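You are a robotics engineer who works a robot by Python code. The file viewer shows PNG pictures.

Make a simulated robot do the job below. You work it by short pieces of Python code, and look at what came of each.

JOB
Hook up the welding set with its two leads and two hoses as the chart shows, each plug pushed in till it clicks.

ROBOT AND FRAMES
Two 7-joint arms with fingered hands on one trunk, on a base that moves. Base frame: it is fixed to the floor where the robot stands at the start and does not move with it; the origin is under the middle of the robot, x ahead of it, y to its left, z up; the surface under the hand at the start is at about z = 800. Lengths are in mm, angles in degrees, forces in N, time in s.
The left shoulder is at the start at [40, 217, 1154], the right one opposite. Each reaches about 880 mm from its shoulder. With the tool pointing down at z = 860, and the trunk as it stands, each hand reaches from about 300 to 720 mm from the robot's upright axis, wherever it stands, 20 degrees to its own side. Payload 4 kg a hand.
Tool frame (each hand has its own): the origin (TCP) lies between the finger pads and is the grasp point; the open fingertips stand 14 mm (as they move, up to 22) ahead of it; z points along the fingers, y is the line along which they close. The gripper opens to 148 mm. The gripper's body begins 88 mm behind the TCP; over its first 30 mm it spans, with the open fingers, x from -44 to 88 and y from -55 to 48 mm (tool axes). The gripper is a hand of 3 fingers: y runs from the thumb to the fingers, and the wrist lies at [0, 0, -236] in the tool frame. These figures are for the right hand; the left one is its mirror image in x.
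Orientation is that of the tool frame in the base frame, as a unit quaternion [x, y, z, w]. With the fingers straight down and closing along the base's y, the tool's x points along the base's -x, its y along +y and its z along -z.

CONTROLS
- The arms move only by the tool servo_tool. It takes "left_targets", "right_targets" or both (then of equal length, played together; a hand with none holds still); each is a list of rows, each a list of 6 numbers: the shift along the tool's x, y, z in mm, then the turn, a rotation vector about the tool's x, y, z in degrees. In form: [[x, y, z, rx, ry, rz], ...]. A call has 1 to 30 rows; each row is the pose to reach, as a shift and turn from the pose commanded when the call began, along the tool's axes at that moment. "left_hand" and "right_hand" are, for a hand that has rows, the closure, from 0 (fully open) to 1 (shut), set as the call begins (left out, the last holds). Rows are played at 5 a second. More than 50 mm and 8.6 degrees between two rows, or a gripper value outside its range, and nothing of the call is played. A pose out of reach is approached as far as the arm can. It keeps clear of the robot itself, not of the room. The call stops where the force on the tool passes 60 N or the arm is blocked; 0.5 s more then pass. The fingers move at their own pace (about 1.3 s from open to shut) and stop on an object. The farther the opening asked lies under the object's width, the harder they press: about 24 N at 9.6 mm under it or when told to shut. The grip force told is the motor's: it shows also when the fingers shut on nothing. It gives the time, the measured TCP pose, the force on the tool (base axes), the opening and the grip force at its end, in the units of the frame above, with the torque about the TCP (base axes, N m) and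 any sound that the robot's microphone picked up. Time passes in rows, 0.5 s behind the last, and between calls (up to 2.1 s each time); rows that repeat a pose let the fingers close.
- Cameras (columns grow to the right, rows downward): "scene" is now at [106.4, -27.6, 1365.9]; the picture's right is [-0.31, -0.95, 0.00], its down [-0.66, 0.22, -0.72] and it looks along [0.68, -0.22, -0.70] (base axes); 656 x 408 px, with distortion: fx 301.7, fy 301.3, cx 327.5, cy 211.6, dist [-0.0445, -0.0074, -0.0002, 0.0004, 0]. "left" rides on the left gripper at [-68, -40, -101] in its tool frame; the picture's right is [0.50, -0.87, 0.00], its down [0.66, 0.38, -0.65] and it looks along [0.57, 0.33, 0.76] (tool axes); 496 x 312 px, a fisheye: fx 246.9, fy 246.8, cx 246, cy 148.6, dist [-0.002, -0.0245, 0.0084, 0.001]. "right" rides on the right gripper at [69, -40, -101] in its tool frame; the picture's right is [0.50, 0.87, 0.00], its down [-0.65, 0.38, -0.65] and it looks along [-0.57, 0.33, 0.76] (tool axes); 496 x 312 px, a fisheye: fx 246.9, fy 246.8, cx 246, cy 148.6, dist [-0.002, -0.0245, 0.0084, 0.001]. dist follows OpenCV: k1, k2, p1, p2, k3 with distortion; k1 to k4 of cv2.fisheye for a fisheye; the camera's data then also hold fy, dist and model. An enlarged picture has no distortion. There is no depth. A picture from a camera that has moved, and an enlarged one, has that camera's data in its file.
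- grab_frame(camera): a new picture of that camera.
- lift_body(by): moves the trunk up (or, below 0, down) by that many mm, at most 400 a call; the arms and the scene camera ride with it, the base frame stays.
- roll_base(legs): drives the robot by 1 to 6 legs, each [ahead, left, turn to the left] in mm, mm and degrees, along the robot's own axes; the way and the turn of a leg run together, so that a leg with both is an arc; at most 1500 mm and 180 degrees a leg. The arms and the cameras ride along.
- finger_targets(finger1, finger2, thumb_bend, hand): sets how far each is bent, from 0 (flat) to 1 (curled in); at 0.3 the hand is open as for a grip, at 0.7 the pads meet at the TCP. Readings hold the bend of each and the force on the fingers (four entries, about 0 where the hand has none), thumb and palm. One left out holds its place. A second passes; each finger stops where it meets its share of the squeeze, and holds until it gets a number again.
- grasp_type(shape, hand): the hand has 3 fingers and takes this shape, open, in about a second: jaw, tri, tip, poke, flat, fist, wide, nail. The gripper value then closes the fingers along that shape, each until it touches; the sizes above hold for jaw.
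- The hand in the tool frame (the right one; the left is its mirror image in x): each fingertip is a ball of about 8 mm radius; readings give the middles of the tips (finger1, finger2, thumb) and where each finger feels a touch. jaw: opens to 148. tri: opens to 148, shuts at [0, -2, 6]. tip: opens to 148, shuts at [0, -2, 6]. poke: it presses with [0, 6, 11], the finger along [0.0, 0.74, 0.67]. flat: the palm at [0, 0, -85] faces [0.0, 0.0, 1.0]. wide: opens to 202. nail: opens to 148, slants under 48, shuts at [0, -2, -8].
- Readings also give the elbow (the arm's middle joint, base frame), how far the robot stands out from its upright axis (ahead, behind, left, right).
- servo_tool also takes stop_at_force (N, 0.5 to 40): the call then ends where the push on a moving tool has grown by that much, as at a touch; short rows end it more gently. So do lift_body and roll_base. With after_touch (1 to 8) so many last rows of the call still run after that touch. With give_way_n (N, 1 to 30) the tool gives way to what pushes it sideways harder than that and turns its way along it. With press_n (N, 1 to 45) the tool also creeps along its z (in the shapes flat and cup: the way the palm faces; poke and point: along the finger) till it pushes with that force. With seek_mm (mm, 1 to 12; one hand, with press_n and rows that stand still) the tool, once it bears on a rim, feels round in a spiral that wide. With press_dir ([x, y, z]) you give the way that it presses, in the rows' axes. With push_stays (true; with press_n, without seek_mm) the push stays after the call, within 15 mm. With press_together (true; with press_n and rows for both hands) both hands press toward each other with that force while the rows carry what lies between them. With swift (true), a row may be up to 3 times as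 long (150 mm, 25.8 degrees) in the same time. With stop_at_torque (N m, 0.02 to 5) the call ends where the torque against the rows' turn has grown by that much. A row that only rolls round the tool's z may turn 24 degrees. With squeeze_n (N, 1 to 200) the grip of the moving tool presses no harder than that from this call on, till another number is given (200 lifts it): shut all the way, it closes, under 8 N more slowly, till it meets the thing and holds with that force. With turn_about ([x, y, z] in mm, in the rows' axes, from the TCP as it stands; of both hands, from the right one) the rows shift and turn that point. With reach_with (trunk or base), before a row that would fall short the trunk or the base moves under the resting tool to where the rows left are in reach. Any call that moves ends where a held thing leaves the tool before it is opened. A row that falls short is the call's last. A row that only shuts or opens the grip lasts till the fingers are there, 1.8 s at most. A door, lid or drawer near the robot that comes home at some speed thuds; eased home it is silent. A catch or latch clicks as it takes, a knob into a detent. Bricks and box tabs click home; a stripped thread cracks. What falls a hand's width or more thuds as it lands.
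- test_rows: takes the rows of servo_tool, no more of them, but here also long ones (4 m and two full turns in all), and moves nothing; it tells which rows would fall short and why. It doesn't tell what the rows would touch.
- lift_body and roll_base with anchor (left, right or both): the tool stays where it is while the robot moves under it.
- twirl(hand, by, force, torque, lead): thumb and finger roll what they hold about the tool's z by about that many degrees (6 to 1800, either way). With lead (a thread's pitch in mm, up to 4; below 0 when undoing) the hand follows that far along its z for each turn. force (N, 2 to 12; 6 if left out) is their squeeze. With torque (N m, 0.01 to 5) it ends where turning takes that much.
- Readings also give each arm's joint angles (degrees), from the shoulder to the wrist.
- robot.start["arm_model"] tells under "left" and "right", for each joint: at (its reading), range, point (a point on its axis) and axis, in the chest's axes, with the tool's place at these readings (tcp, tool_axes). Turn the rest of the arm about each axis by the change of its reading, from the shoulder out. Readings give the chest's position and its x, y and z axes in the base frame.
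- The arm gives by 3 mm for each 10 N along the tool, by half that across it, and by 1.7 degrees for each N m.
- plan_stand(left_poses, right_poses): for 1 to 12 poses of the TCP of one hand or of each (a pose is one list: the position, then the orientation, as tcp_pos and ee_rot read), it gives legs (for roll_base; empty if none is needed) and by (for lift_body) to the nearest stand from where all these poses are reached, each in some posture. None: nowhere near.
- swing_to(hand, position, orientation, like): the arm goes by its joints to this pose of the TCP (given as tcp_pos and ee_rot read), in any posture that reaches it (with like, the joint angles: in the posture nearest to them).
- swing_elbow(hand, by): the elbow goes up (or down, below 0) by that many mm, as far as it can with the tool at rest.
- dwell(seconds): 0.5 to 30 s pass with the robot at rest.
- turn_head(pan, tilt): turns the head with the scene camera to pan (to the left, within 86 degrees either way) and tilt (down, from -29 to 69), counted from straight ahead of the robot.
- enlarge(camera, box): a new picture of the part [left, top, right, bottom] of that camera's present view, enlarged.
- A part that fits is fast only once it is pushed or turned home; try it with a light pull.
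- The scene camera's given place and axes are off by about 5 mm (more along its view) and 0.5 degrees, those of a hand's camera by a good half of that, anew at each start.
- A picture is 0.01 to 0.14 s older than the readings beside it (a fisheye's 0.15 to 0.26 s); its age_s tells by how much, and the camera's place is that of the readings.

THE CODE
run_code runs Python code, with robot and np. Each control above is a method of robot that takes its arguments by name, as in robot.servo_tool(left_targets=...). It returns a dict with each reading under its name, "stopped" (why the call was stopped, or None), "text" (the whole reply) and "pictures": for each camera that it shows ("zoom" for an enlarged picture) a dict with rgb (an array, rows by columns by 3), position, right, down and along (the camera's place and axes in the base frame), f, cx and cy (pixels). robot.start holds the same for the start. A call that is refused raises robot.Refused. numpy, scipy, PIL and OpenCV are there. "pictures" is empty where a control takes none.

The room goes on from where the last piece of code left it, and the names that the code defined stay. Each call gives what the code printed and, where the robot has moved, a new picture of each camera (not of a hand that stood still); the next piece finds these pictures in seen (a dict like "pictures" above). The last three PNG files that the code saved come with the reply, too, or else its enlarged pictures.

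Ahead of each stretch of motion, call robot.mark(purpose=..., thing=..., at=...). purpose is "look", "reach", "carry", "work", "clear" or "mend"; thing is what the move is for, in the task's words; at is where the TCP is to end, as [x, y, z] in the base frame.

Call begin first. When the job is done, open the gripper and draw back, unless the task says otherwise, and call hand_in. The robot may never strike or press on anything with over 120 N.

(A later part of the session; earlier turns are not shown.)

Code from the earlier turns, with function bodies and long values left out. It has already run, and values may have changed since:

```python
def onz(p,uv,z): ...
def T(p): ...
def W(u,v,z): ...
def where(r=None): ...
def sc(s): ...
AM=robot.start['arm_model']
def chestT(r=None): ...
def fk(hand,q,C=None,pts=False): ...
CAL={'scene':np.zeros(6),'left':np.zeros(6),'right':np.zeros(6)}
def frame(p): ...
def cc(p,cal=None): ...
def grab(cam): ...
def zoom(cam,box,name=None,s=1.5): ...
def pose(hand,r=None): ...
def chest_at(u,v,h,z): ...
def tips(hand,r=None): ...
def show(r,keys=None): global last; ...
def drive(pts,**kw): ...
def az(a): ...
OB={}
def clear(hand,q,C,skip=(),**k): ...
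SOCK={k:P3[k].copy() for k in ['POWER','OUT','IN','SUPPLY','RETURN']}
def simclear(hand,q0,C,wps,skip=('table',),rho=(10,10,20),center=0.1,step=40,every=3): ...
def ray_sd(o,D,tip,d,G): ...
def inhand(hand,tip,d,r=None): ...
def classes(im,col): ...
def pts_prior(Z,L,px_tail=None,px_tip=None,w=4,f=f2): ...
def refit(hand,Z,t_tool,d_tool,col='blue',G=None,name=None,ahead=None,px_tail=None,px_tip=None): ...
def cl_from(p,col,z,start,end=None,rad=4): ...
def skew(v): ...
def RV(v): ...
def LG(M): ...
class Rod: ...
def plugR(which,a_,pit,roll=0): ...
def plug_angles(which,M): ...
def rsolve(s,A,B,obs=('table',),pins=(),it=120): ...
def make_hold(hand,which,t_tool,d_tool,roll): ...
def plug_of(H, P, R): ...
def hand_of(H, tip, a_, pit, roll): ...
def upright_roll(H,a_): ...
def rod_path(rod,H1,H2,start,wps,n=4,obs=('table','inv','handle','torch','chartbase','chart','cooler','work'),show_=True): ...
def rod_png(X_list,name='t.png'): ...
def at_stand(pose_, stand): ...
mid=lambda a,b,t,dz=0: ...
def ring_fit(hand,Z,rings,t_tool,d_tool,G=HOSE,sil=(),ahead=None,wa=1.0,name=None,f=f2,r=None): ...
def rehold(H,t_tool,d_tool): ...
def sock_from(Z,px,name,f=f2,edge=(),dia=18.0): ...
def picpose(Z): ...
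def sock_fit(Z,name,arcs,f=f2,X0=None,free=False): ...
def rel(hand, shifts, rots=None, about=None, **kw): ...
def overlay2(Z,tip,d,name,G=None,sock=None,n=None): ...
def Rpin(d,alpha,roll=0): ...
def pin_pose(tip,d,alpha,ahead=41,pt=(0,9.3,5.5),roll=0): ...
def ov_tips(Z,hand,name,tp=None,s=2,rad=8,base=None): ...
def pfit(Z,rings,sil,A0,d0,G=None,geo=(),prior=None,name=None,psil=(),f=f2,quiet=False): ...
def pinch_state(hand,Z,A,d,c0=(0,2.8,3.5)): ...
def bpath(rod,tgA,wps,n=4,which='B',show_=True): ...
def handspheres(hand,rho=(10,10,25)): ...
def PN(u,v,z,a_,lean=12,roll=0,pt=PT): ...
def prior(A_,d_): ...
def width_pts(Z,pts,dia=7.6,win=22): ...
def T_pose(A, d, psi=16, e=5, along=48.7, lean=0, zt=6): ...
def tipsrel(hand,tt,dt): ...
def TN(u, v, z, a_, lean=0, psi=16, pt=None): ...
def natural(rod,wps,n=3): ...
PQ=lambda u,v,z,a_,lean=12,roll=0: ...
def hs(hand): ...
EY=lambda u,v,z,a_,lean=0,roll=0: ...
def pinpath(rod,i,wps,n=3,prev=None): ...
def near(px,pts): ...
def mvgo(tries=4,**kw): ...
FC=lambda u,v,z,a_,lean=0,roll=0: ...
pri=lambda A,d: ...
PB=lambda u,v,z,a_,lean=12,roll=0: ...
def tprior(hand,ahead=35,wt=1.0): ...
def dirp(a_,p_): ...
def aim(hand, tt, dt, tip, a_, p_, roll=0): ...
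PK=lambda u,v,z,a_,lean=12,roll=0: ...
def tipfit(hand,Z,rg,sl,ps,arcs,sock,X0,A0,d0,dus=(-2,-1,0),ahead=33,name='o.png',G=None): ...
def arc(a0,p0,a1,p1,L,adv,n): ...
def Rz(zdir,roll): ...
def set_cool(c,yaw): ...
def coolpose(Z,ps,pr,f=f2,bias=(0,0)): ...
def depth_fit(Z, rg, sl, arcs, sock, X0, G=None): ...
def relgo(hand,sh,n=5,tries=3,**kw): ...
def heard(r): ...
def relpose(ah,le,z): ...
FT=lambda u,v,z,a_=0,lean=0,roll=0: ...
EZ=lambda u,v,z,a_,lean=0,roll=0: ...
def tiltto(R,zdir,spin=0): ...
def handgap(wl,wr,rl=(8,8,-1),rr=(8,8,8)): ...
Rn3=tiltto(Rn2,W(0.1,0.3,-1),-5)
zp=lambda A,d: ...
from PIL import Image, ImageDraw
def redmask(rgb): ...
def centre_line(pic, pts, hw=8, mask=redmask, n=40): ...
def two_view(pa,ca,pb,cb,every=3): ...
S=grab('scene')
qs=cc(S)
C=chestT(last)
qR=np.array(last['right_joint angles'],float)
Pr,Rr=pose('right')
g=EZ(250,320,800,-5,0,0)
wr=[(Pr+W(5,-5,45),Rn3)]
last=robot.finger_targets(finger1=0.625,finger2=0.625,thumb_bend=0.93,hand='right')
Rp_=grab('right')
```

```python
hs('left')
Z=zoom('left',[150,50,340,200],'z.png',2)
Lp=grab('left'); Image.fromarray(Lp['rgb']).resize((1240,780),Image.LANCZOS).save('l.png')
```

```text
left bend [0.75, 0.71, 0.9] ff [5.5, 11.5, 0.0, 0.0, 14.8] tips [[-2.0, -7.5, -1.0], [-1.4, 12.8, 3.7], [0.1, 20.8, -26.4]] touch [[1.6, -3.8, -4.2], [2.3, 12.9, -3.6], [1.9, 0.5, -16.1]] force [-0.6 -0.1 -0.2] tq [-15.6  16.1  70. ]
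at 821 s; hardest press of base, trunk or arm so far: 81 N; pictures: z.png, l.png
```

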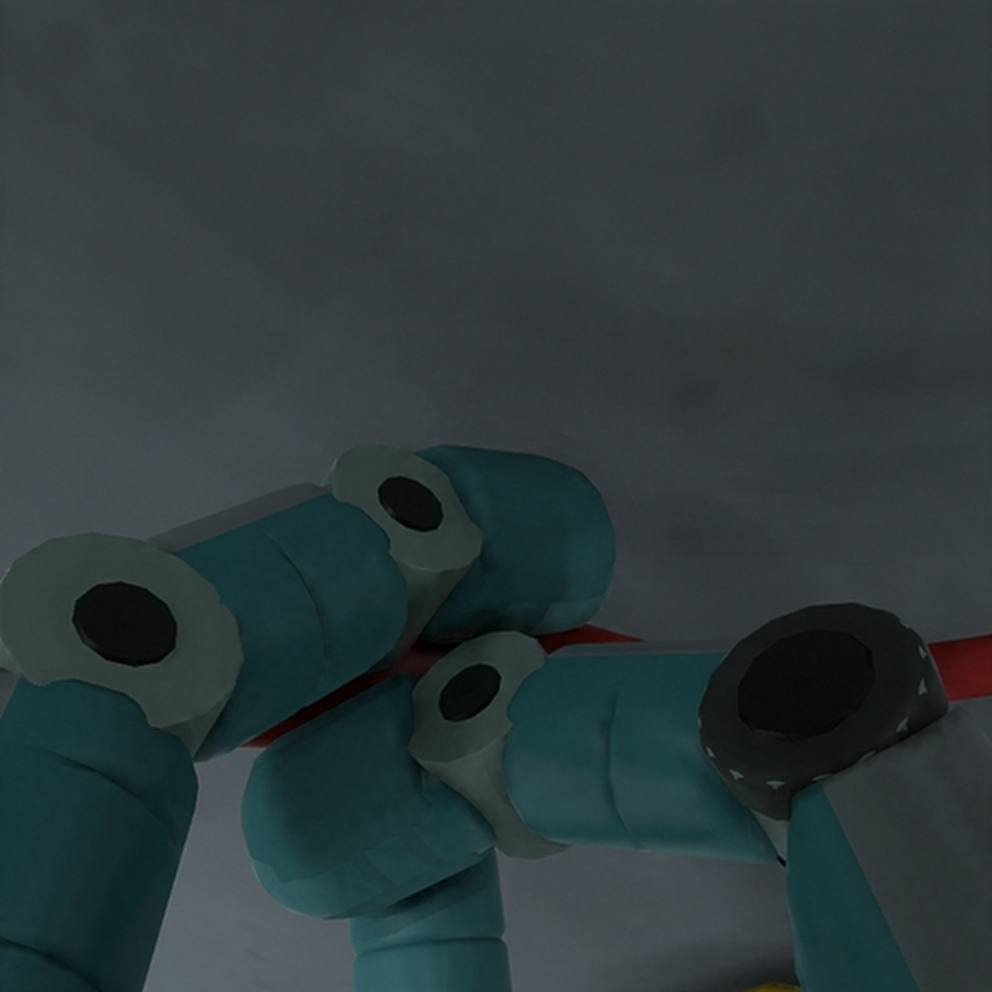

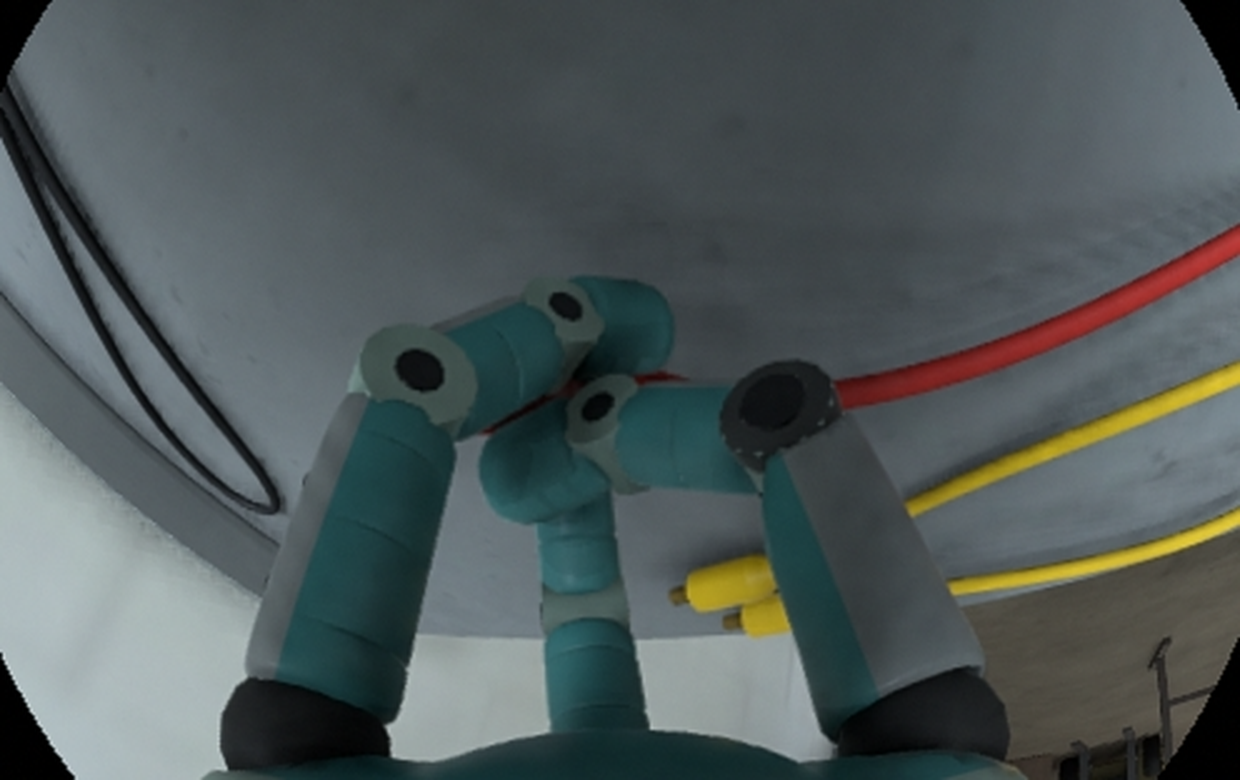

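```python
S=grab('scene'); Zs=zoom('scene',[320,290,420,370],'s.png',1.5)
cr=centre_line(Rp_,np.array([(540,5),(600,65),(680,140),(750,203)])/2.5,hw=8,n=12)
qr=cc(Rp_)
for z in (805,798): print(z,[T(onz(qr,p,z)).round()[:2].tolist() for p in cr[::2]])
print('edge',[T(onz(qr,np.array(p)/2.5,801.5)).round()[:2].tolist() for p in [(751,5),(751,170),(738,420),(712,650)]])
qs=cc(S)
for z in (805,798): print(z,[T(onz(qs,np.array(p,float),z)).round()[:2].tolist() for p in [(350,349),(360,340),(372,329)]])
```

```text
805 [[230.0, 402.0], [239.0, 393.0], [247.0, 383.0], [256.0, 373.0], [265.0, 362.0], [275.0, 351.0]]
798 [[229.0, 401.0], [238.0, 392.0], [247.0, 381.0], [256.0, 371.0], [266.0, 360.0], [277.0, 348.0]]
edge [[281.0, 401.0], [282.0, 355.0], [285.0, 260.0], [290.0, 50.0]]
805 [[229.0, 408.0], [247.0, 386.0], [268.0, 359.0]]
798 [[232.0, 407.0], [249.0, 385.0], [271.0, 357.0]]
at 821 s; hardest press of base, trunk or arm so far: 81 N; pictures: s.png
```

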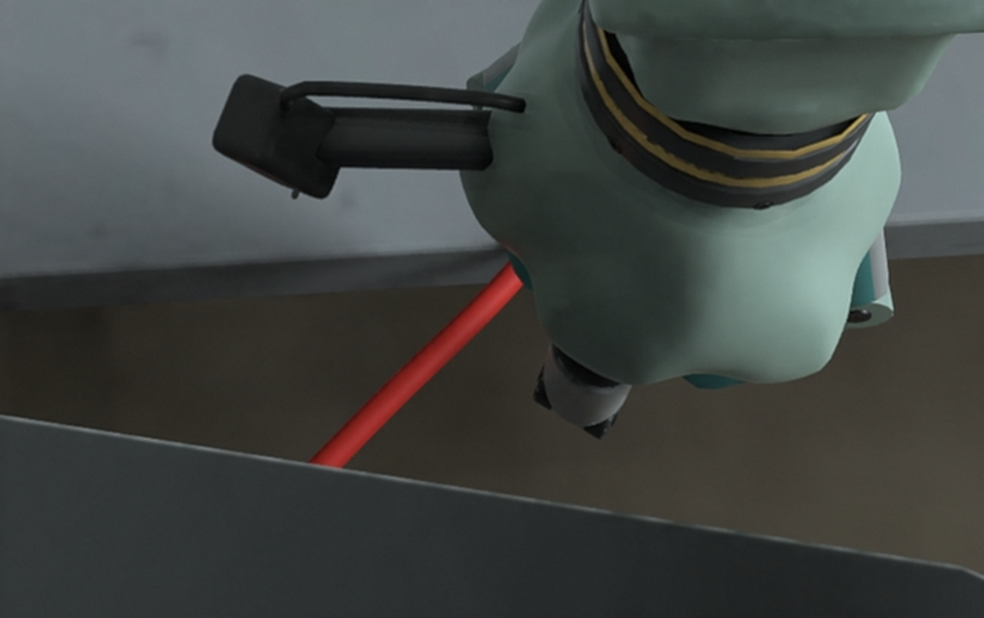

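```python
w=[EZ(235,397,835,-45),EZ(233,399.5,801,-46)]
r=mvgo(right=w,step=22,blend=10,hold=1); hs('right'); print([T(t) for t in tips('right')])
Zr=zoom('right',[176,70,356,220],'z0.png',2)
last=robot.finger_targets(finger1=0.73,finger2=0.73,thumb_bend=0.92,hand='right'); hs('right')
Zr=zoom('right',[176,70,356,220],'z.png',2)
```

```text
right at [227.4 403.5 792.6] err [-2.8  1.1 -2.4] deg 0.6 elbow [ 285.2  184.3 1186.9] q [86.5, 3.3, -129.1, 117.8, -132.6, 68.1, -40.7]
t 823.2 stopped: None | base [-72. 467.] -10.5 | L [617.4 476.1 839.5] F [-1.1  0.4  0.4] | R [227.4 403.5 792.6] F [0.1 0.9 0.3]
   right bend [0.62, 0.62, 0.95] ff [0.1, 0.0, 0.0, 0.0, 0.0] tips [[19.8, 12.3, 6.7], [-19.6, 10.5, 5.9], [-0.1, 24.0, -25.9]] touch None force [0.1 0.9 0.3] tq [19.1  6.  20. ]
[array([250.1, 408.5, 785.7]), array([220.7, 382.2, 786.8]), array([244.3, 386.3, 818.4])]
   right bend [0.71, 0.71, 0.97] ff [0.0, 0.0, 0.0, 0.0, 0.0] tips [[7.0, 1.6, 4.2], [-6.1, 2.5, 4.3], [0.5, 22.8, -25.4]] touch None force [0.4 0.3 0. ] tq [38.7 43.6 30. ]
at 826 s; hardest press of base, trunk or arm so far: 81 N; pictures: scene, right, z0.png, z.png
```

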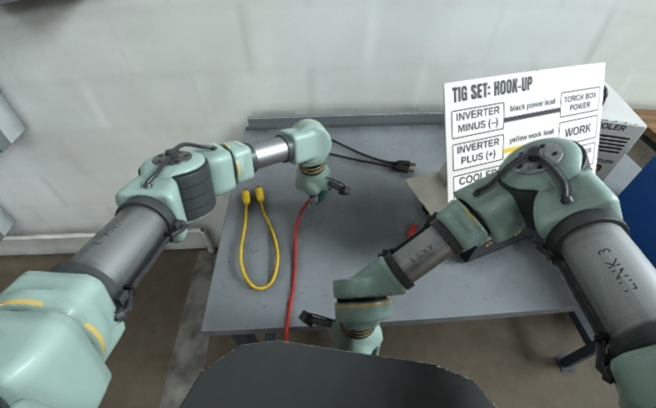

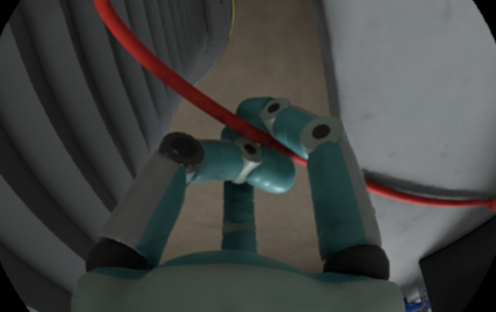

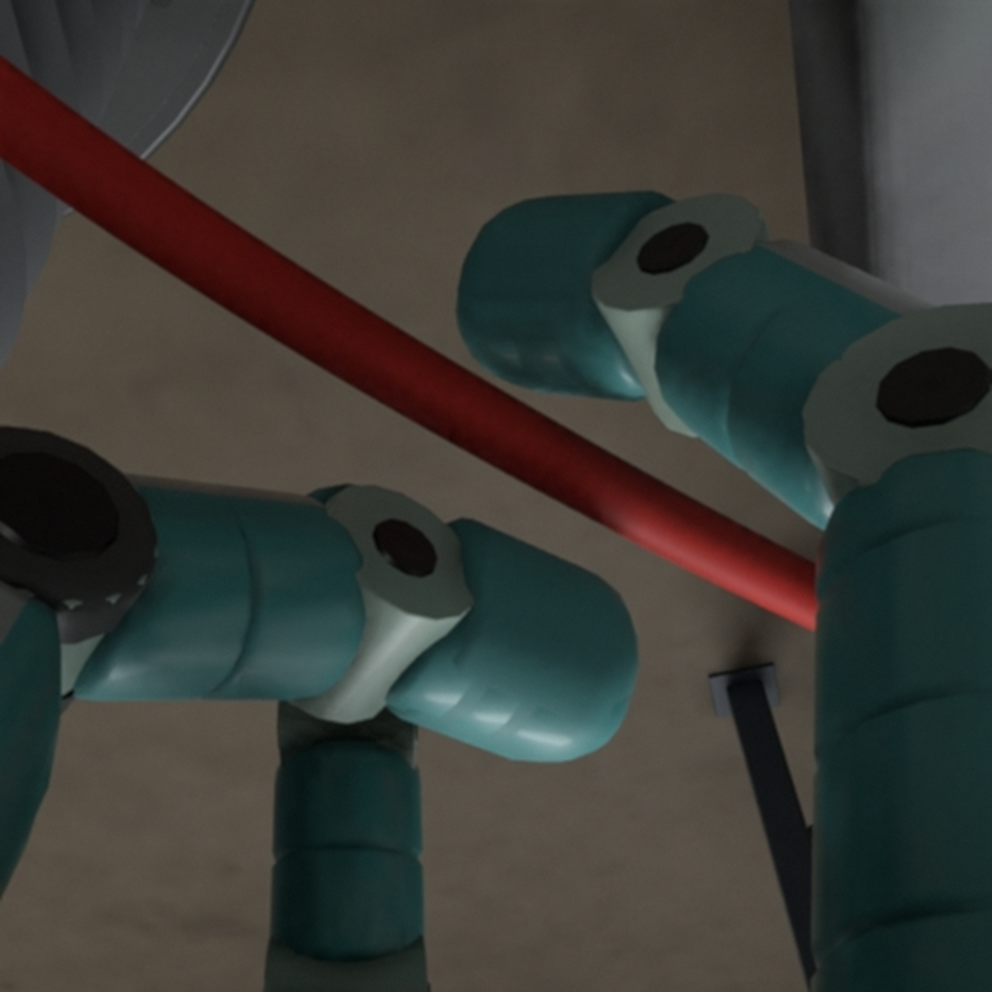

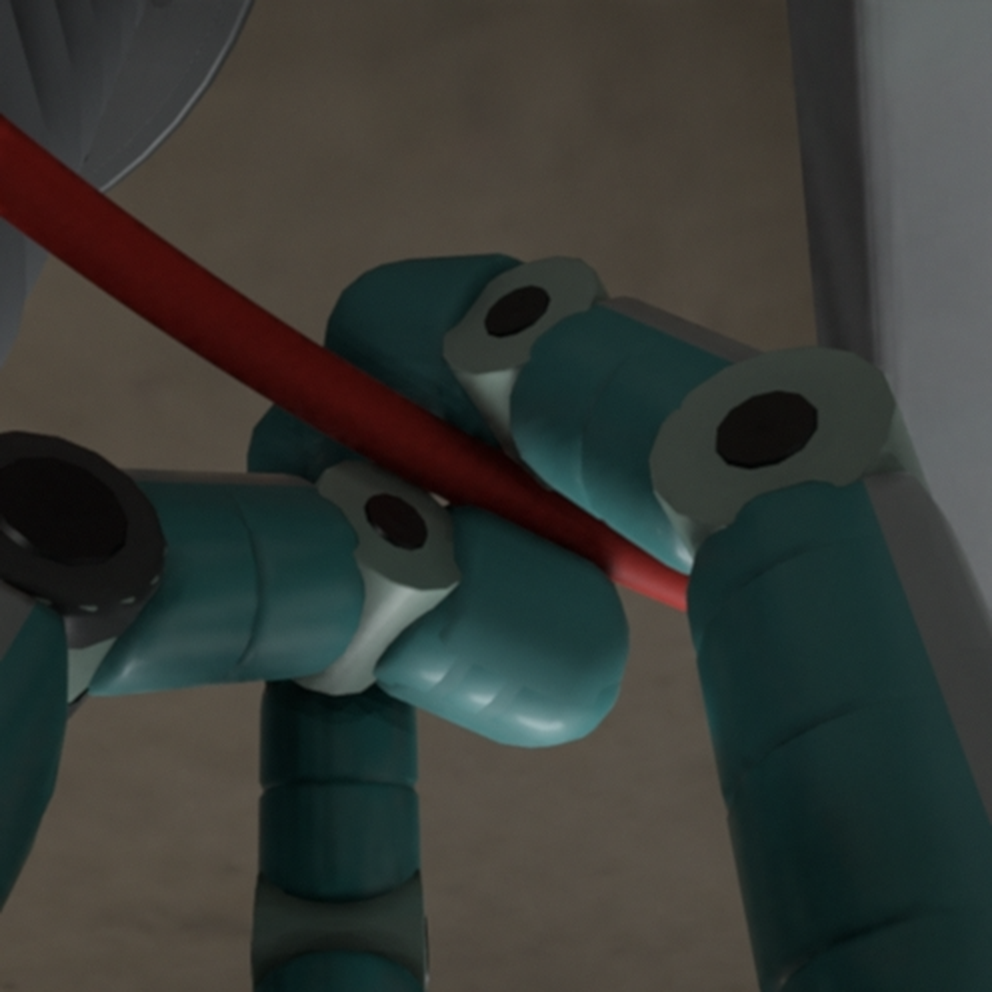

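```python
C=chestT(last); qL=np.array(last['left_joint angles'],float); qR=np.array(last['right_joint angles'],float)
def relE(ah,le,z,a_,lean=0,roll=0,base=None):
    (u,v),h=where() if base is None else (base[:2],base[2]); p=T(W(u,v,z)+az(h)*ah+az(h+90)*le); return EZ(p[0],p[1],z,h+a_,lean,roll)
wl=[relE(665,130,900,25,14),relE(586,48,890,62,12)]; wr=[relE(312,-12,865,-35),relE(322,-213,870,-10)]
qL1=simclear('left',qL,C,wl,rho=(8,8,-1),every=5,skip=tuple(OB)[1:]); qR1=simclear('right',qR,C,wr,rho=(8,8,-1),every=5,skip=tuple(OB)[1:])
for b in [(-285,450,-10.5),(-285,300,-10.5),(-280,150,-14),(-220,130,-17),(-175,112,-20)]:
    Cb=chest_at(*b,1235); print(b,T(fk('left',qL1,Cb)[:3,3]).round(),clear('left',qL1,Cb,skip=('table',),rho=(8,8,-1))[:2],T(fk('right',qR1,Cb)[:3,3]).round(),clear('right',qR1,Cb,skip=('table',),rho=(8,8,-1))[:2])
Cb=chest_at(-175,112,-20,1235)
q_=simclear('left',qL1,Cb,[EZ(405,-40,860,10,10),EZ(432,-30,860,10,10)],rho=(8,8,-1),every=2)
```

```text
0 tcp [612. 477. 854.] err 0 q [ 75.  14. -90.  54.  93. -84.  79.] mg 37 elb [ 361.  671. 1139.] [(683, 'inv', 'cam')]
5 tcp [550. 433. 887.] err 0 q [ 81.   9. -96.  63. 103. -98. 133.] mg 32 elb [ 366.  638. 1171.] [(616, 'inv', 'cam')]
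8 tcp [511. 405. 883.] err 0 q [  83.    5. -100.   65.  109. -101.  155.] mg 17 elb [ 364.  612. 1177.] [(589, 'inv', 'cam')]
worst (589, 'inv', 'cam', 8)
0 tcp [226. 404. 815.] err 0 q [  88.    4. -127.  120. -131.   70.  -42.] mg 20 elb [ 288.  177. 1201.] [(426, 'inv', 'elbow')]
5 tcp [208. 245. 863.] err 0 q [  99.   32. -135.  136. -134.   66.  -74.] mg 8 elb [ 213.   18. 1262.] [(308, 'inv', 'elbow')]
7 tcp [202. 200. 864.] err 0 q [ 100.   41. -137.  136. -134.   67.  -89.] mg 8 elb [ 171.  -26. 1261.] [(275, 'inv', 'elbow')]
worst (275, 'inv', 'elbow', 7)
(-285, 450, -10.5) [301. 386. 892.] [(121, 'chart', 'cam'), (123, 'chartbase', 'cam')] [ -9. 182. 871.] [(350, 'inv', 'elbow'), (363, 'chart', 'finger')]
(-285, 300, -10.5) [301. 236. 892.] [(56, 'chart', 'finger'), (56, 'chartbase', 'finger')] [ -9.  32. 871.] [(278, 'inv', 'elbow'), (337, 'handle', 'elbow')]
(-280, 150, -14) [301.  50. 892.] [(92, 'torch', 'finger'), (94, 'chart', 'finger')] [ -21. -134.  871.] [(238, 'inv', 'fore'), (298, 'handle', 'fore')]
(-220, 130, -17) [355.  -0. 892.] [(58, 'torch', 'finger'), (60, 'chart', 'finger')] [  24. -168.  871.] [(187, 'inv', 'fore'), (257, 'handle', 'fore')]
(-175, 112, -20) [392. -48. 892.] [(40, 'torch', 'finger'), (41, 'chart', 'finger')] [  53. -198.  871.] [(147, 'inv', 'body'), (228, 'handle', 'fore')]
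0 tcp [394. -47. 887.] err 0 q [  82.    6. -100.   65.  107. -100.  151.] mg 21 elb [ 281.  185. 1181.] [(41, 'chartbase', 'finger'), (41, 'torch', 'finger')]
2 tcp [398. -44. 869.] err 0 q [ 79.   8. -98.  67. 102. -96. 135.] mg 31 elb [ 283.  200. 1164.] [(43, 'torch', 'finger'), (47, 'chartbase', 'finger')]
4 tcp [415. -36. 853.] err 0 q [ 76.  10. -95.  65.  98. -92. 116.] mg 33 elb [ 283.  213. 1149.] [(21, 'torch', 'finger'), (31, 'chartbase', 'finger')]
5 tcp [429. -31. 853.] err 0 q [ 76.  10. -95.  62.  98. -92. 113.] mg 33 elb [ 283.  213. 1148.] [(6, 'torch', 'finger'), (17, 'chartbase', 'finger')]
worst (6, 'torch', 'finger', 5)
at 826 s; hardest press of base, trunk or arm so far: 81 N; pictures: none, as the robot has not moved
```

```python
robot.mark(purpose='carry',thing='red hose',at=[float(x) for x in EZ(400,-45,885,40,12)[0]])
r=mvgo(left=[relE(672,132,895,22,14)],right=[relE(312,-12,862,-34)],step=25); 
drive([(-285,450,-10.5)]); hs('left'); hs('right')
```

```text
left at [609.3 472.6 888.4] err [-1.3 -0.8  0.2] deg 0.2 elbow [ 363.4  670.  1162.5] q [79.4, 14.6, -90.6, 59.0, 96.3, -91.2, 96.2]
right at [230.  402.4 855.8] err [ 0.1  1.7 -0.2] deg 0.7 elbow [ 287.8  172.1 1241.8] q [94.4, 5.1, -124.4, 124.3, -126.6, 70.6, -42.1]
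t 827.8 stopped: None | base [-72. 467.] -10.5 | L [609.3 472.6 888.4] F [-0.  -0.6 -0.2] | R [230.  402.4 855.8] F [-0.3  0.1 -1.3]
t 830.3 stopped: None | base [-282.  444.] -9.6 | L [398.5 455.3 887.1] F [-0.8  1.  -1.3] | R [ 21.5 381.2 855.4] F [0.8 0.7 0.1]
   left bend [0.76, 0.73, 0.91] ff [6.1, 5.7, 0.0, 0.0, 8.1] tips [[-2.0, -10.0, -3.6], [-8.7, 18.0, -1.0], [0.0, 22.3, -25.9]] touch [[-1.2, -3.6, -5.4], [-5.5, 16.1, -7.2], [1.3, 15.2, -19.6]] force [-0.8  1.  -1.3] tq [-9.5 -3.  80. ]
   right bend [0.71, 0.71, 0.93] ff [0.1, 0.0, 0.0, 0.1, 0.0] tips [[7.0, 1.6, 4.2], [-6.1, 2.5, 4.3], [0.4, 23.8, -29.6]] touch None force [0.8 0.7 0.1] tq [ 0.5 31.6 20. ]
at 831 s; hardest press of base, trunk or arm so far: 81 N; pictures: scene, right, left
```

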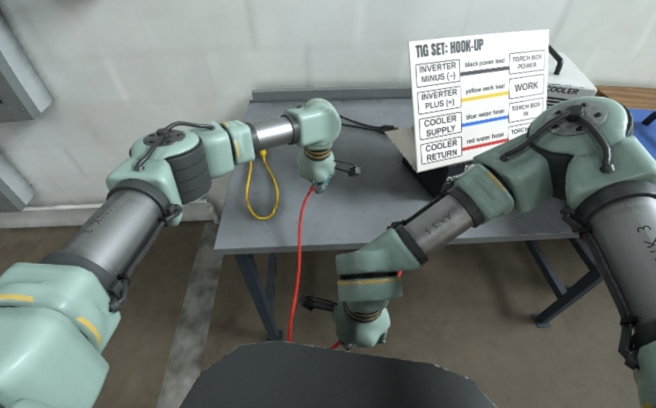

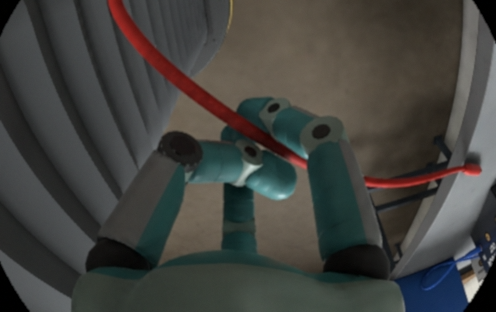

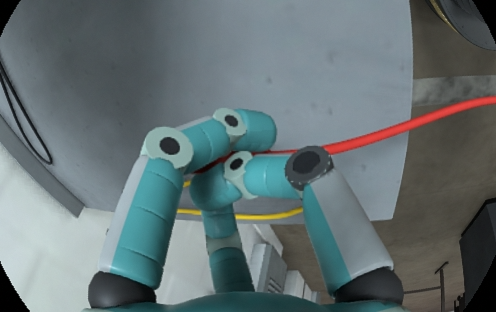

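```python
wl=[relE(586,55,890,52,12)]; wr=[relE(335,-100,868,-25),relE(362,-200,870,-14)]
r=mvgo(left=wl,right=wr,step=28,blend=30); hs('left'); hs('right')
```

```text
left at [302.8 397.7 884.9] err [-0.5 -1.3  1.6] deg 0.4 elbow [ 153.1  613.5 1176.2] q [82.0, 9.1, -98.3, 71.1, 105.8, -100.9, 148.1]
right at [ 38.2 189.6 864.7] err [-0.1  1.2  0.7] deg 0.3 elbow [ -26.8  -38.5 1251.5] q [96.9, 39.9, -128.7, 128.6, -128.5, 70.8, -93.8]
t 834.2 stopped: None | base [-282.  444.] -9.6 | L [302.8 397.7 884.9] F [ 0.3  0.6 -0.3] | R [ 38.2 189.6 864.7] F [ 0.4  0.  -0.1]
   left bend [0.77, 0.74, 0.93] ff [3.8, 6.9, 0.0, 0.0, 12.2] tips [[0.5, -9.3, -4.0], [-9.7, 19.2, -1.3], [0.0, 21.9, -27.6]] touch [[0.3, -3.6, -7.3], [-6.3, 17.2, -6.6], [-0.2, 13.6, -19.4]] force [ 0.3  0.6 -0.3] tq [-16.1 -15.6  50. ]
   right bend [0.71, 0.71, 0.94] ff [0.0, 0.1, 0.0, 0.0, 0.1] tips [[7.0, 1.6, 4.2], [-6.1, 2.5, 4.3], [0.4, 23.8, -29.6]] touch None force [ 0.4  0.  -0.1] tq [31.6 -0.5 10. ]
at 834 s; hardest press of base, trunk or arm so far: 81 N; pictures: scene, right, left
```

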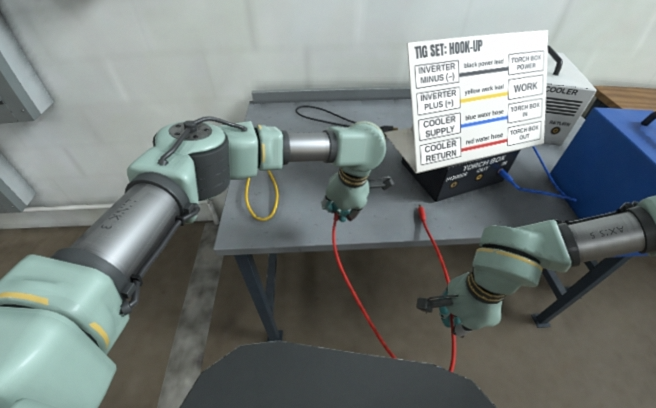

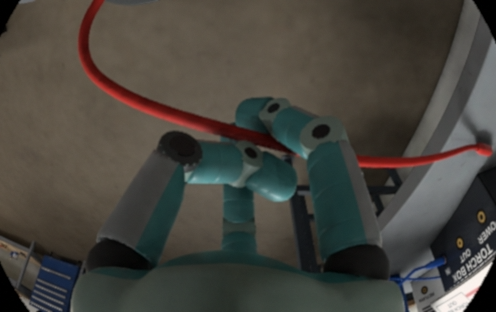

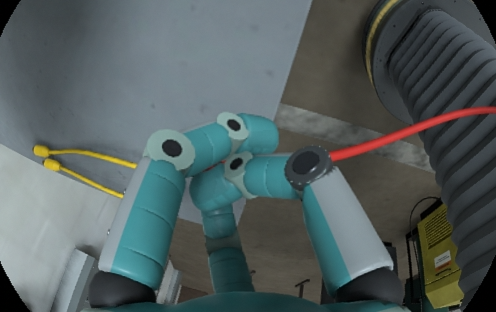

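```python
qs=cc(seen['scene']|{'cam':'scene','B':frame(seen['scene'])}); print(T(onz(qs,np.array([420,207.]),810)))
drive([(-284,200,-12),(-205,116,-19)]); hs('left'); hs('right')
Zs=zoom('scene',[280,130,560,380],'s.png',1.5)
```

```text
[399.8 159.9 810. ]
t 837.9 stopped: None | base [-211.  116.] -19.2 | L [358.1 -24.6 885.8] F [-0.9  0.  -0.1] | R [  63.3 -188.6  865.1] F [ 0.2  1.  -0.6]
   left bend [0.78, 0.74, 0.92] ff [4.3, 5.2, 0.0, 0.0, 9.0] tips [[0.7, -11.4, -5.2], [-9.7, 19.2, -1.3], [-0.1, 22.5, -25.7]] touch [[1.9, -4.1, -7.1], [-7.1, 16.1, -7.2], [1.2, 18.4, -20.1]] force [-0.9  0.  -0.1] tq [-18.6  25.6  60. ]
   right bend [0.71, 0.71, 0.96] ff [0.0, 0.1, 0.1, 0.1, 0.0] tips [[5.5, 1.3, 2.8], [-5.8, 2.3, 3.0], [0.1, 22.8, -27.5]] touch None force [ 0.2  1.  -0.6] tq [ -2.5  41.2 -10. ]
at 839 s; hardest press of base, trunk or arm so far: 81 N; pictures: scene, right, left, s.png
```

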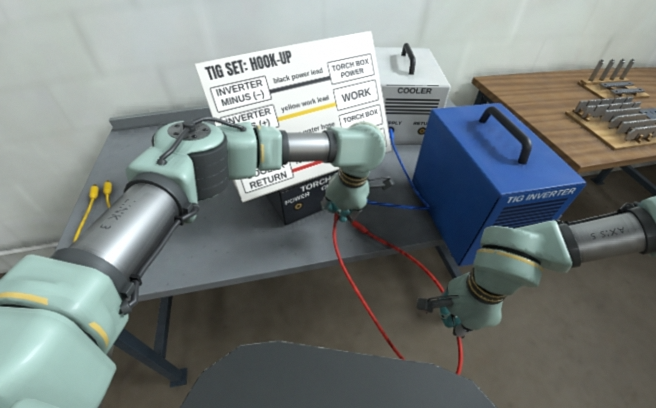

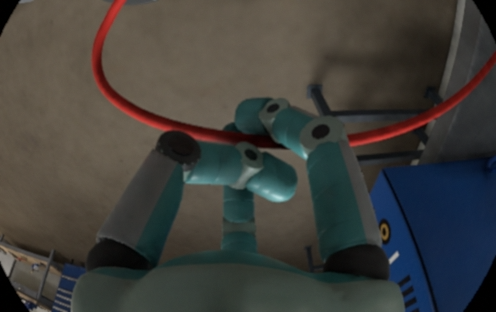

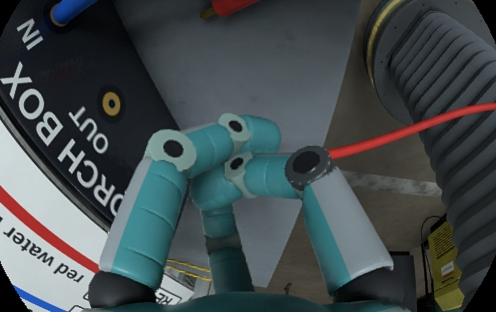

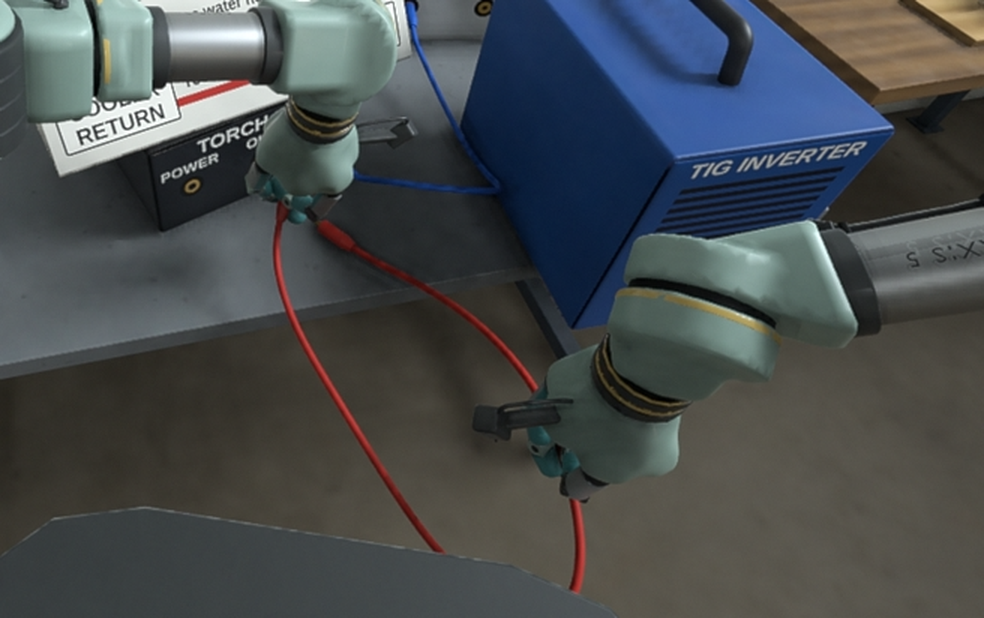

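```python
Lp=grab('left'); ql=cc(Lp); qs=cc(Zs)
print('R2 tip',T(onz(ql,np.array([203,16.]),809.5)),'face',T(onz(ql,np.array([217,8.]),809.5)),'| scene: face',T(onz(qs,sc(1.5)(322,226),809.5)),'tail',T(onz(qs,sc(1.5)(354,248),809)),[T(onz(qs,sc(1.5)(*p),z)).round() for p,z in [((410,280),812),((470,318),825),((530,385),850)]])
print('R1 hose',[T(onz(qs,sc(1.5)(*p),z)).round() for p,z in [((282,212),888),((278,250),880),((292,315),865),((345,410),850),((440,548),850)]])
print({k:T(v) for k,v in SOCK.items()})
Zk=zoom('left',[80,75,140,135],'k.png',2)
```

```text
R2 tip [405.6 -65.8 809.5] face [395.  -72.3 809.5] | scene: face [393.8 -75.2 809.5] tail [ 356.2 -102.9  809. ] [array([ 301., -149.,  812.]), array([ 236., -189.,  825.]), array([ 145., -203.,  850.])]
R1 hose [array([357., -19., 888.]), array([315.,  -6., 880.]), array([248.,  -6., 865.]), array([153., -34., 850.]), array([ 30., -76., 850.])]
{'POWER': array([435.4,  66.8, 861.9]), 'OUT': array([464.5, -18. , 862.5]), 'IN': array([490.9, -93.6, 862.7]), 'SUPPLY': array([ 719.3, -344. ,  864.2]), 'RETURN': array([ 722.3, -453.6,  862.9])}
at 839 s; hardest press of base, trunk or arm so far: 81 N; pictures: k.png
```

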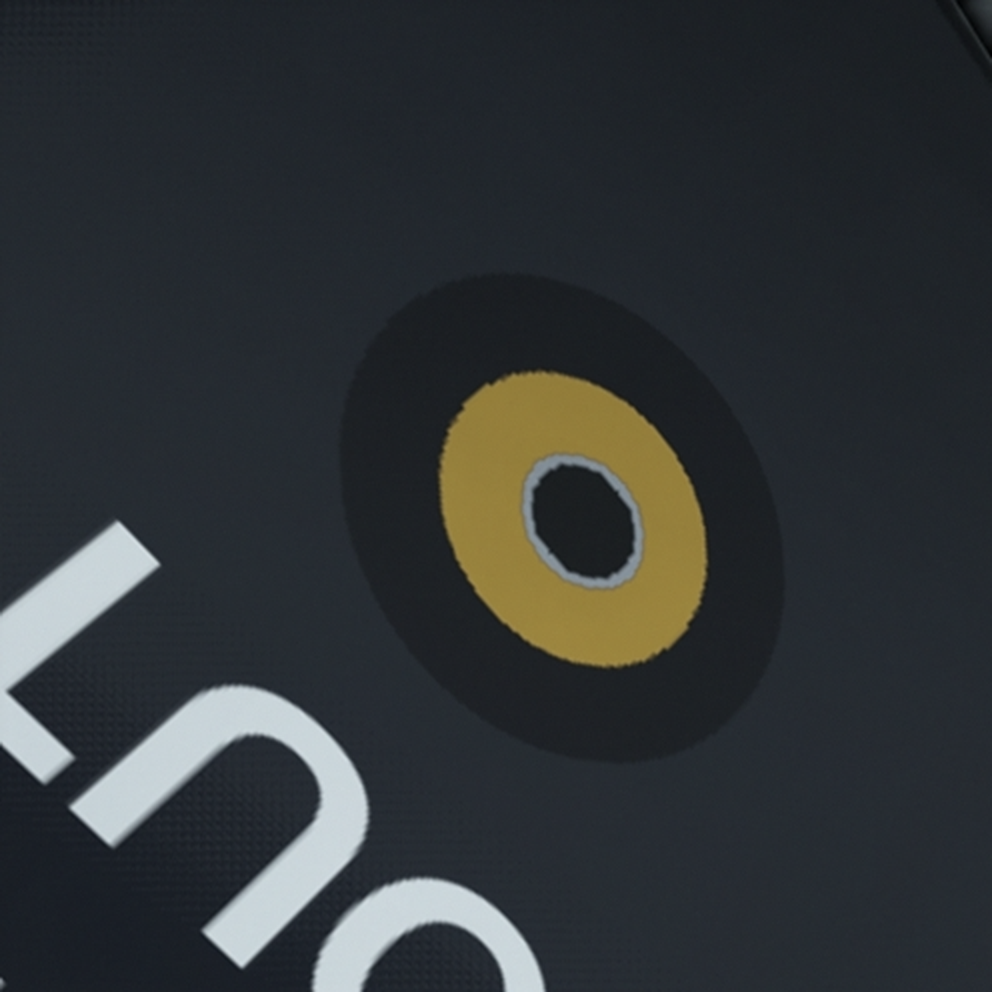

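```python
Sout=sock_fit(Zk,'OUT',{18:[(540,372),(440,480),(480,595),(610,667),(707,560),(660,440),(590,382)],8.4:[(567,454),(523,500),(600,590),(643,535)],30.2:[(505,272),(339,460),(400,645),(615,763),(785,580),(700,370)]},free=True)
P,R=pose('right')
robot.mark(purpose='carry',thing='red hose plug',at=[float(x) for x in EZ(386,-22,836,30,12)[0]])
r=mvgo(left=[EZ(386,-22,836,30,12)],right=[(P+W(15,0,-15),R)],step=18,hold=1); hs('left')
last=robot.finger_targets(thumb_bend=1.0,finger1=0.70,finger2=0.70,hand='left'); hs('left')
last=robot.dwell(seconds=0.5); hs('left')
Z=zoom('left',[150,50,340,200],'z.png',2)
```

```text
socket [466.1 -16.  860.3] rms 0.13
left at [386.  -22.  829.8] err [2.3 1.3 0.5] deg 0.1 elbow [ 233.   201.7 1138.2] q [75.5, 6.9, -96.9, 59.7, 97.5, -93.7, 135.0]
right at [  77.4 -188.9  850.4] err [-1.  -0.3  0.3] deg 0.1 elbow [ -30.3 -396.1 1240.3] q [94.8, 38.3, -128.5, 124.7, -128.3, 69.3, -94.9]
t 840.5 stopped: None | base [-211.  116.] -19.2 | L [386.  -22.  829.8] F [-1.1 -0.6  0. ] | R [  77.4 -188.9  850.4] F [ 0.2 -0.2 -0.5]
   left bend [0.78, 0.73, 0.93] ff [3.8, 8.4, 0.1, 0.1, 12.5] tips [[0.7, -11.4, -5.2], [-8.8, 19.2, -0.7], [0.3, 22.8, -27.1]] touch [[-3.1, -2.0, -7.9], [-7.2, 16.4, -7.3], [0.7, 16.2, -19.4]] force [-1.1 -0.6  0. ] tq [ -2.5  41.2 100. ]
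   left bend [0.74, 0.73, 1.0] ff [0.3, 0.3, 0.1, 0.1, 0.0] tips [[-4.6, -9.0, 2.5], [-9.2, 20.4, 0.5], [0.2, 27.5, -40.9]] touch None force [-1.  -0.6 -0.2] tq [ 3.5 22.1 30. ]
   left bend [0.71, 0.7, 1.0] ff [0.0, 0.2, 0.0, 0.0, 0.1] tips [[-10.5, -4.9, 5.7], [-4.9, 22.5, 4.2], [0.2, 27.5, -40.9]] touch None force [ 0.   0.2 -0.4] tq [-12.   38.1  10. ]
at 843 s; hardest press of base, trunk or arm so far: 81 N; pictures: scene, right, left, z.png
```

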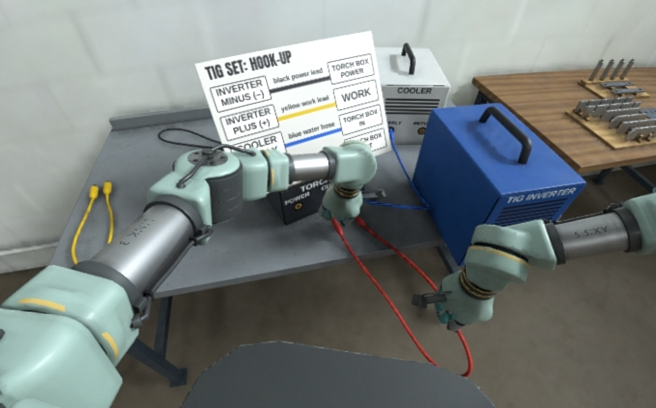

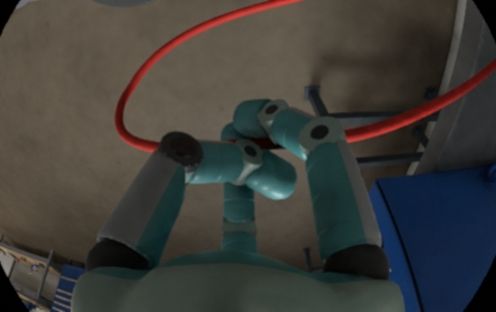

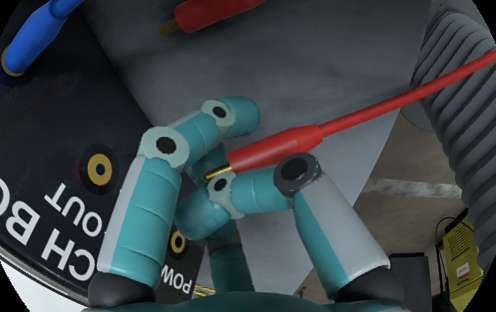

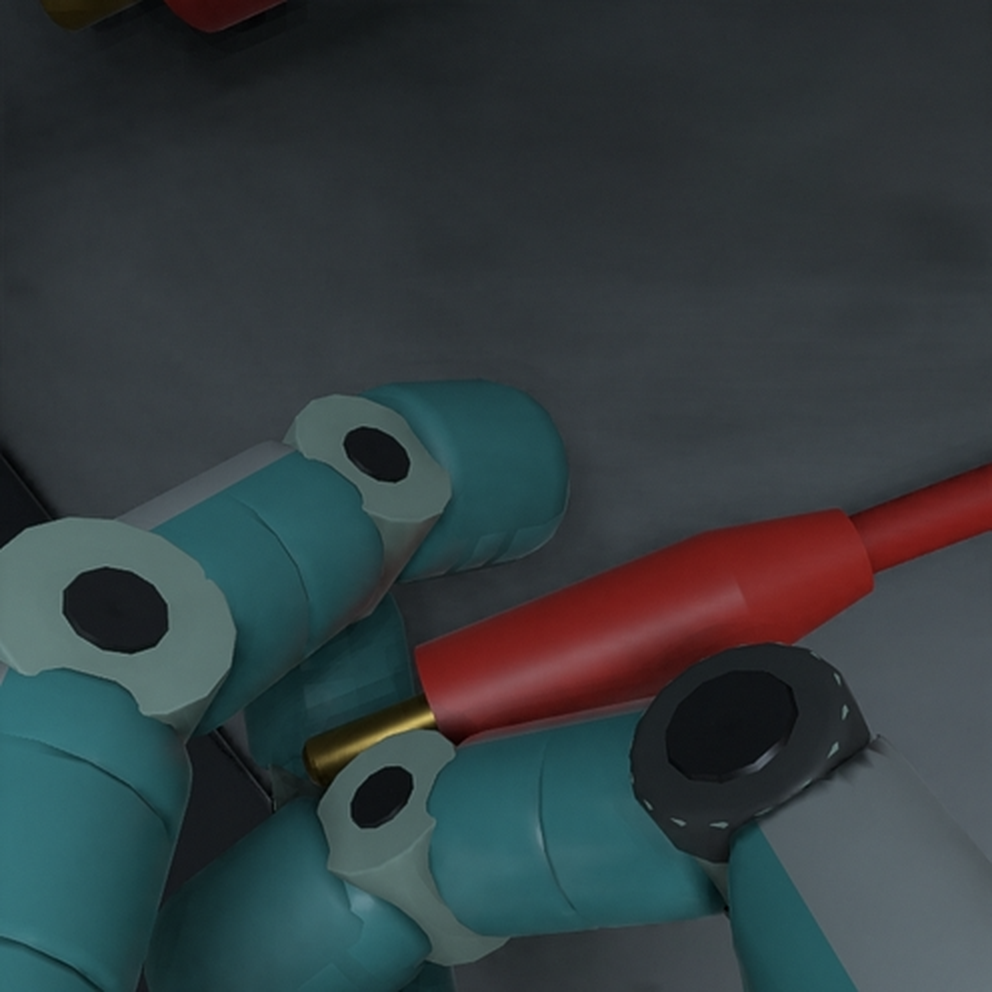

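```python
Z=zoom('left',[170,80,350,220],'z.png',2)
Zs=zoom('scene',[300,180,500,400],'s.png',1.5)
print(last['left_fingertips'],[T(t) for t in tips('left')])
```

```text
[[-10.5, -4.9, 5.7], [-4.9, 22.5, 4.2], [0.2, 27.5, -40.9]] [array([388.4, -33.1, 823.5]), array([408.5, -15. , 830.7]), array([401.9, -12.8, 875.9])]
at 843 s; hardest press of base, trunk or arm so far: 81 N; pictures: z.png, s.png
```

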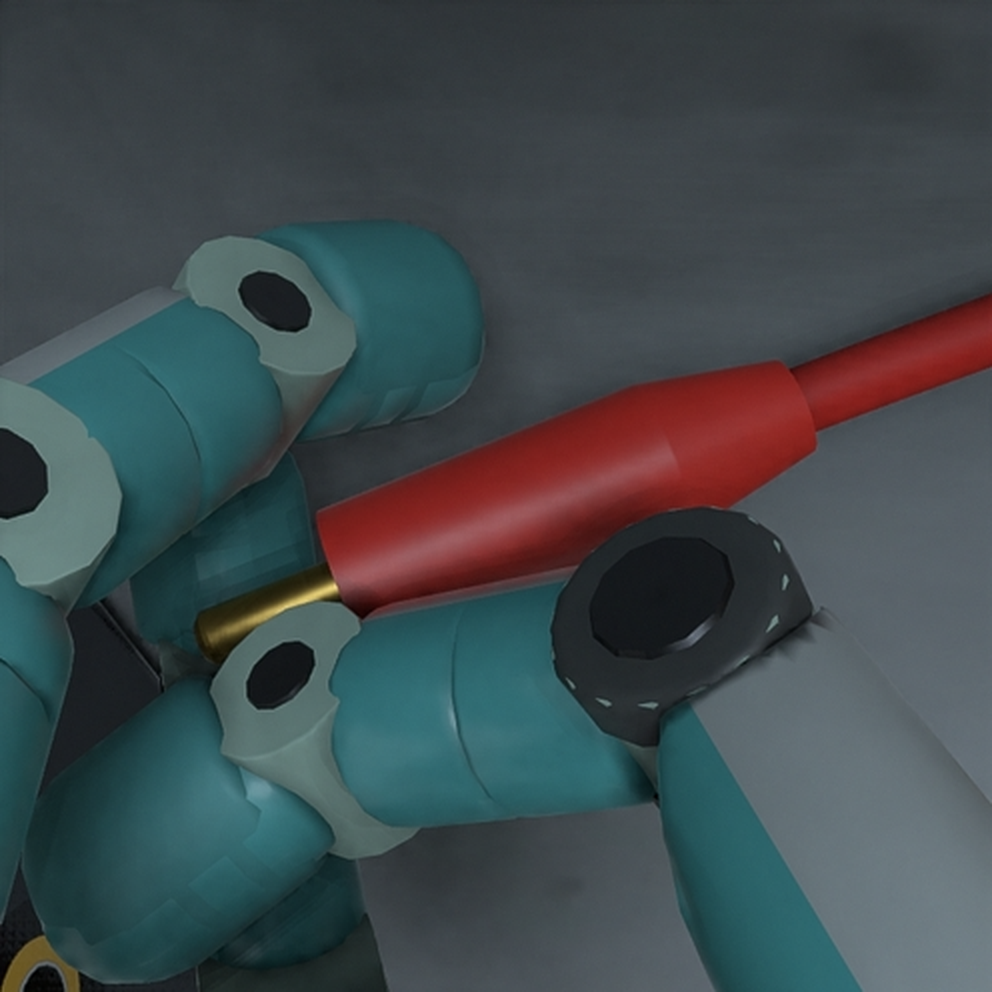

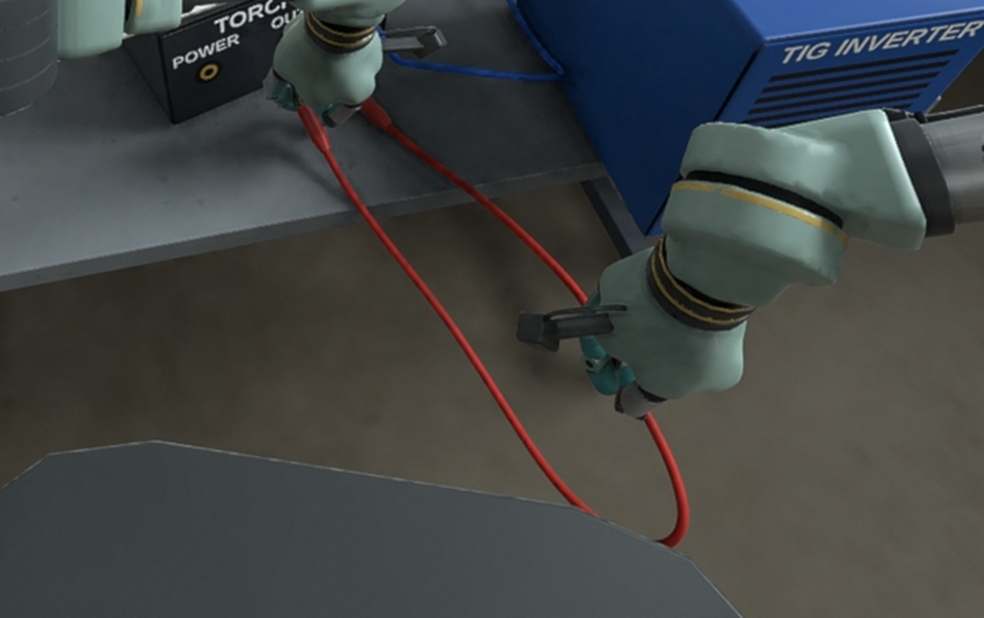

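```python
P,R=pose('left')
A1,d1,_=pfit(Z,{'tail':[(782,362),(798,385),(812,420),(815,448)],'face':[(316,514),(324,550),(338,590),(360,614)],'tip':[(203,613),(195,630),(205,655)]},[(380,488),(500,440),(620,391)],P+R.apply([0,25,-5]),az(25),psil=[(240,597),(300,573),(325,564)],name='f1.png')
for s_ in (0,15,36,48,62.7): print(s_,T(A1-d1*s_),R.inv().apply(A1-d1*s_-P))
qs=cc(Zs)
for z in (815,822,830): print(z,'tail',T(onz(qs,sc(1.5)(326,148),z)))
print([T(onz(qs,sc(1.5)(*p),z)).round() for p,z in [((362,207),808),((420,287),800),((480,370),795),((560,490),800),((660,543),825)]])
```

```text
pfit rms 1.42 tip [405.4 -17.1 848.7] az 11.2 pitch 23.2 {}
0 [405.4 -17.1 848.7] [ -5.2  22.6 -14.1]
15 [391.9 -19.8 842.8] [ -0.8   8.6 -11.1]
36 [372.9 -23.5 834.5] [  5.5 -11.   -6.9]
48 [362.1 -25.7 829.8] [  9.1 -22.2  -4.5]
62.7 [348.8 -28.3 824. ] [ 13.4 -35.9  -1.5]
815 tail [358.6 -34.4 815. ]
822 tail [353.3 -33.  822. ]
830 tail [347.3 -31.4 830. ]
[array([291., -53., 808.]), array([207., -84., 800.]), array([ 130., -112.,  795.]), array([  32., -137.,  800.]), array([ -18., -180.,  825.])]
at 843 s; hardest press of base, trunk or arm so far: 81 N; pictures: f1.png
```

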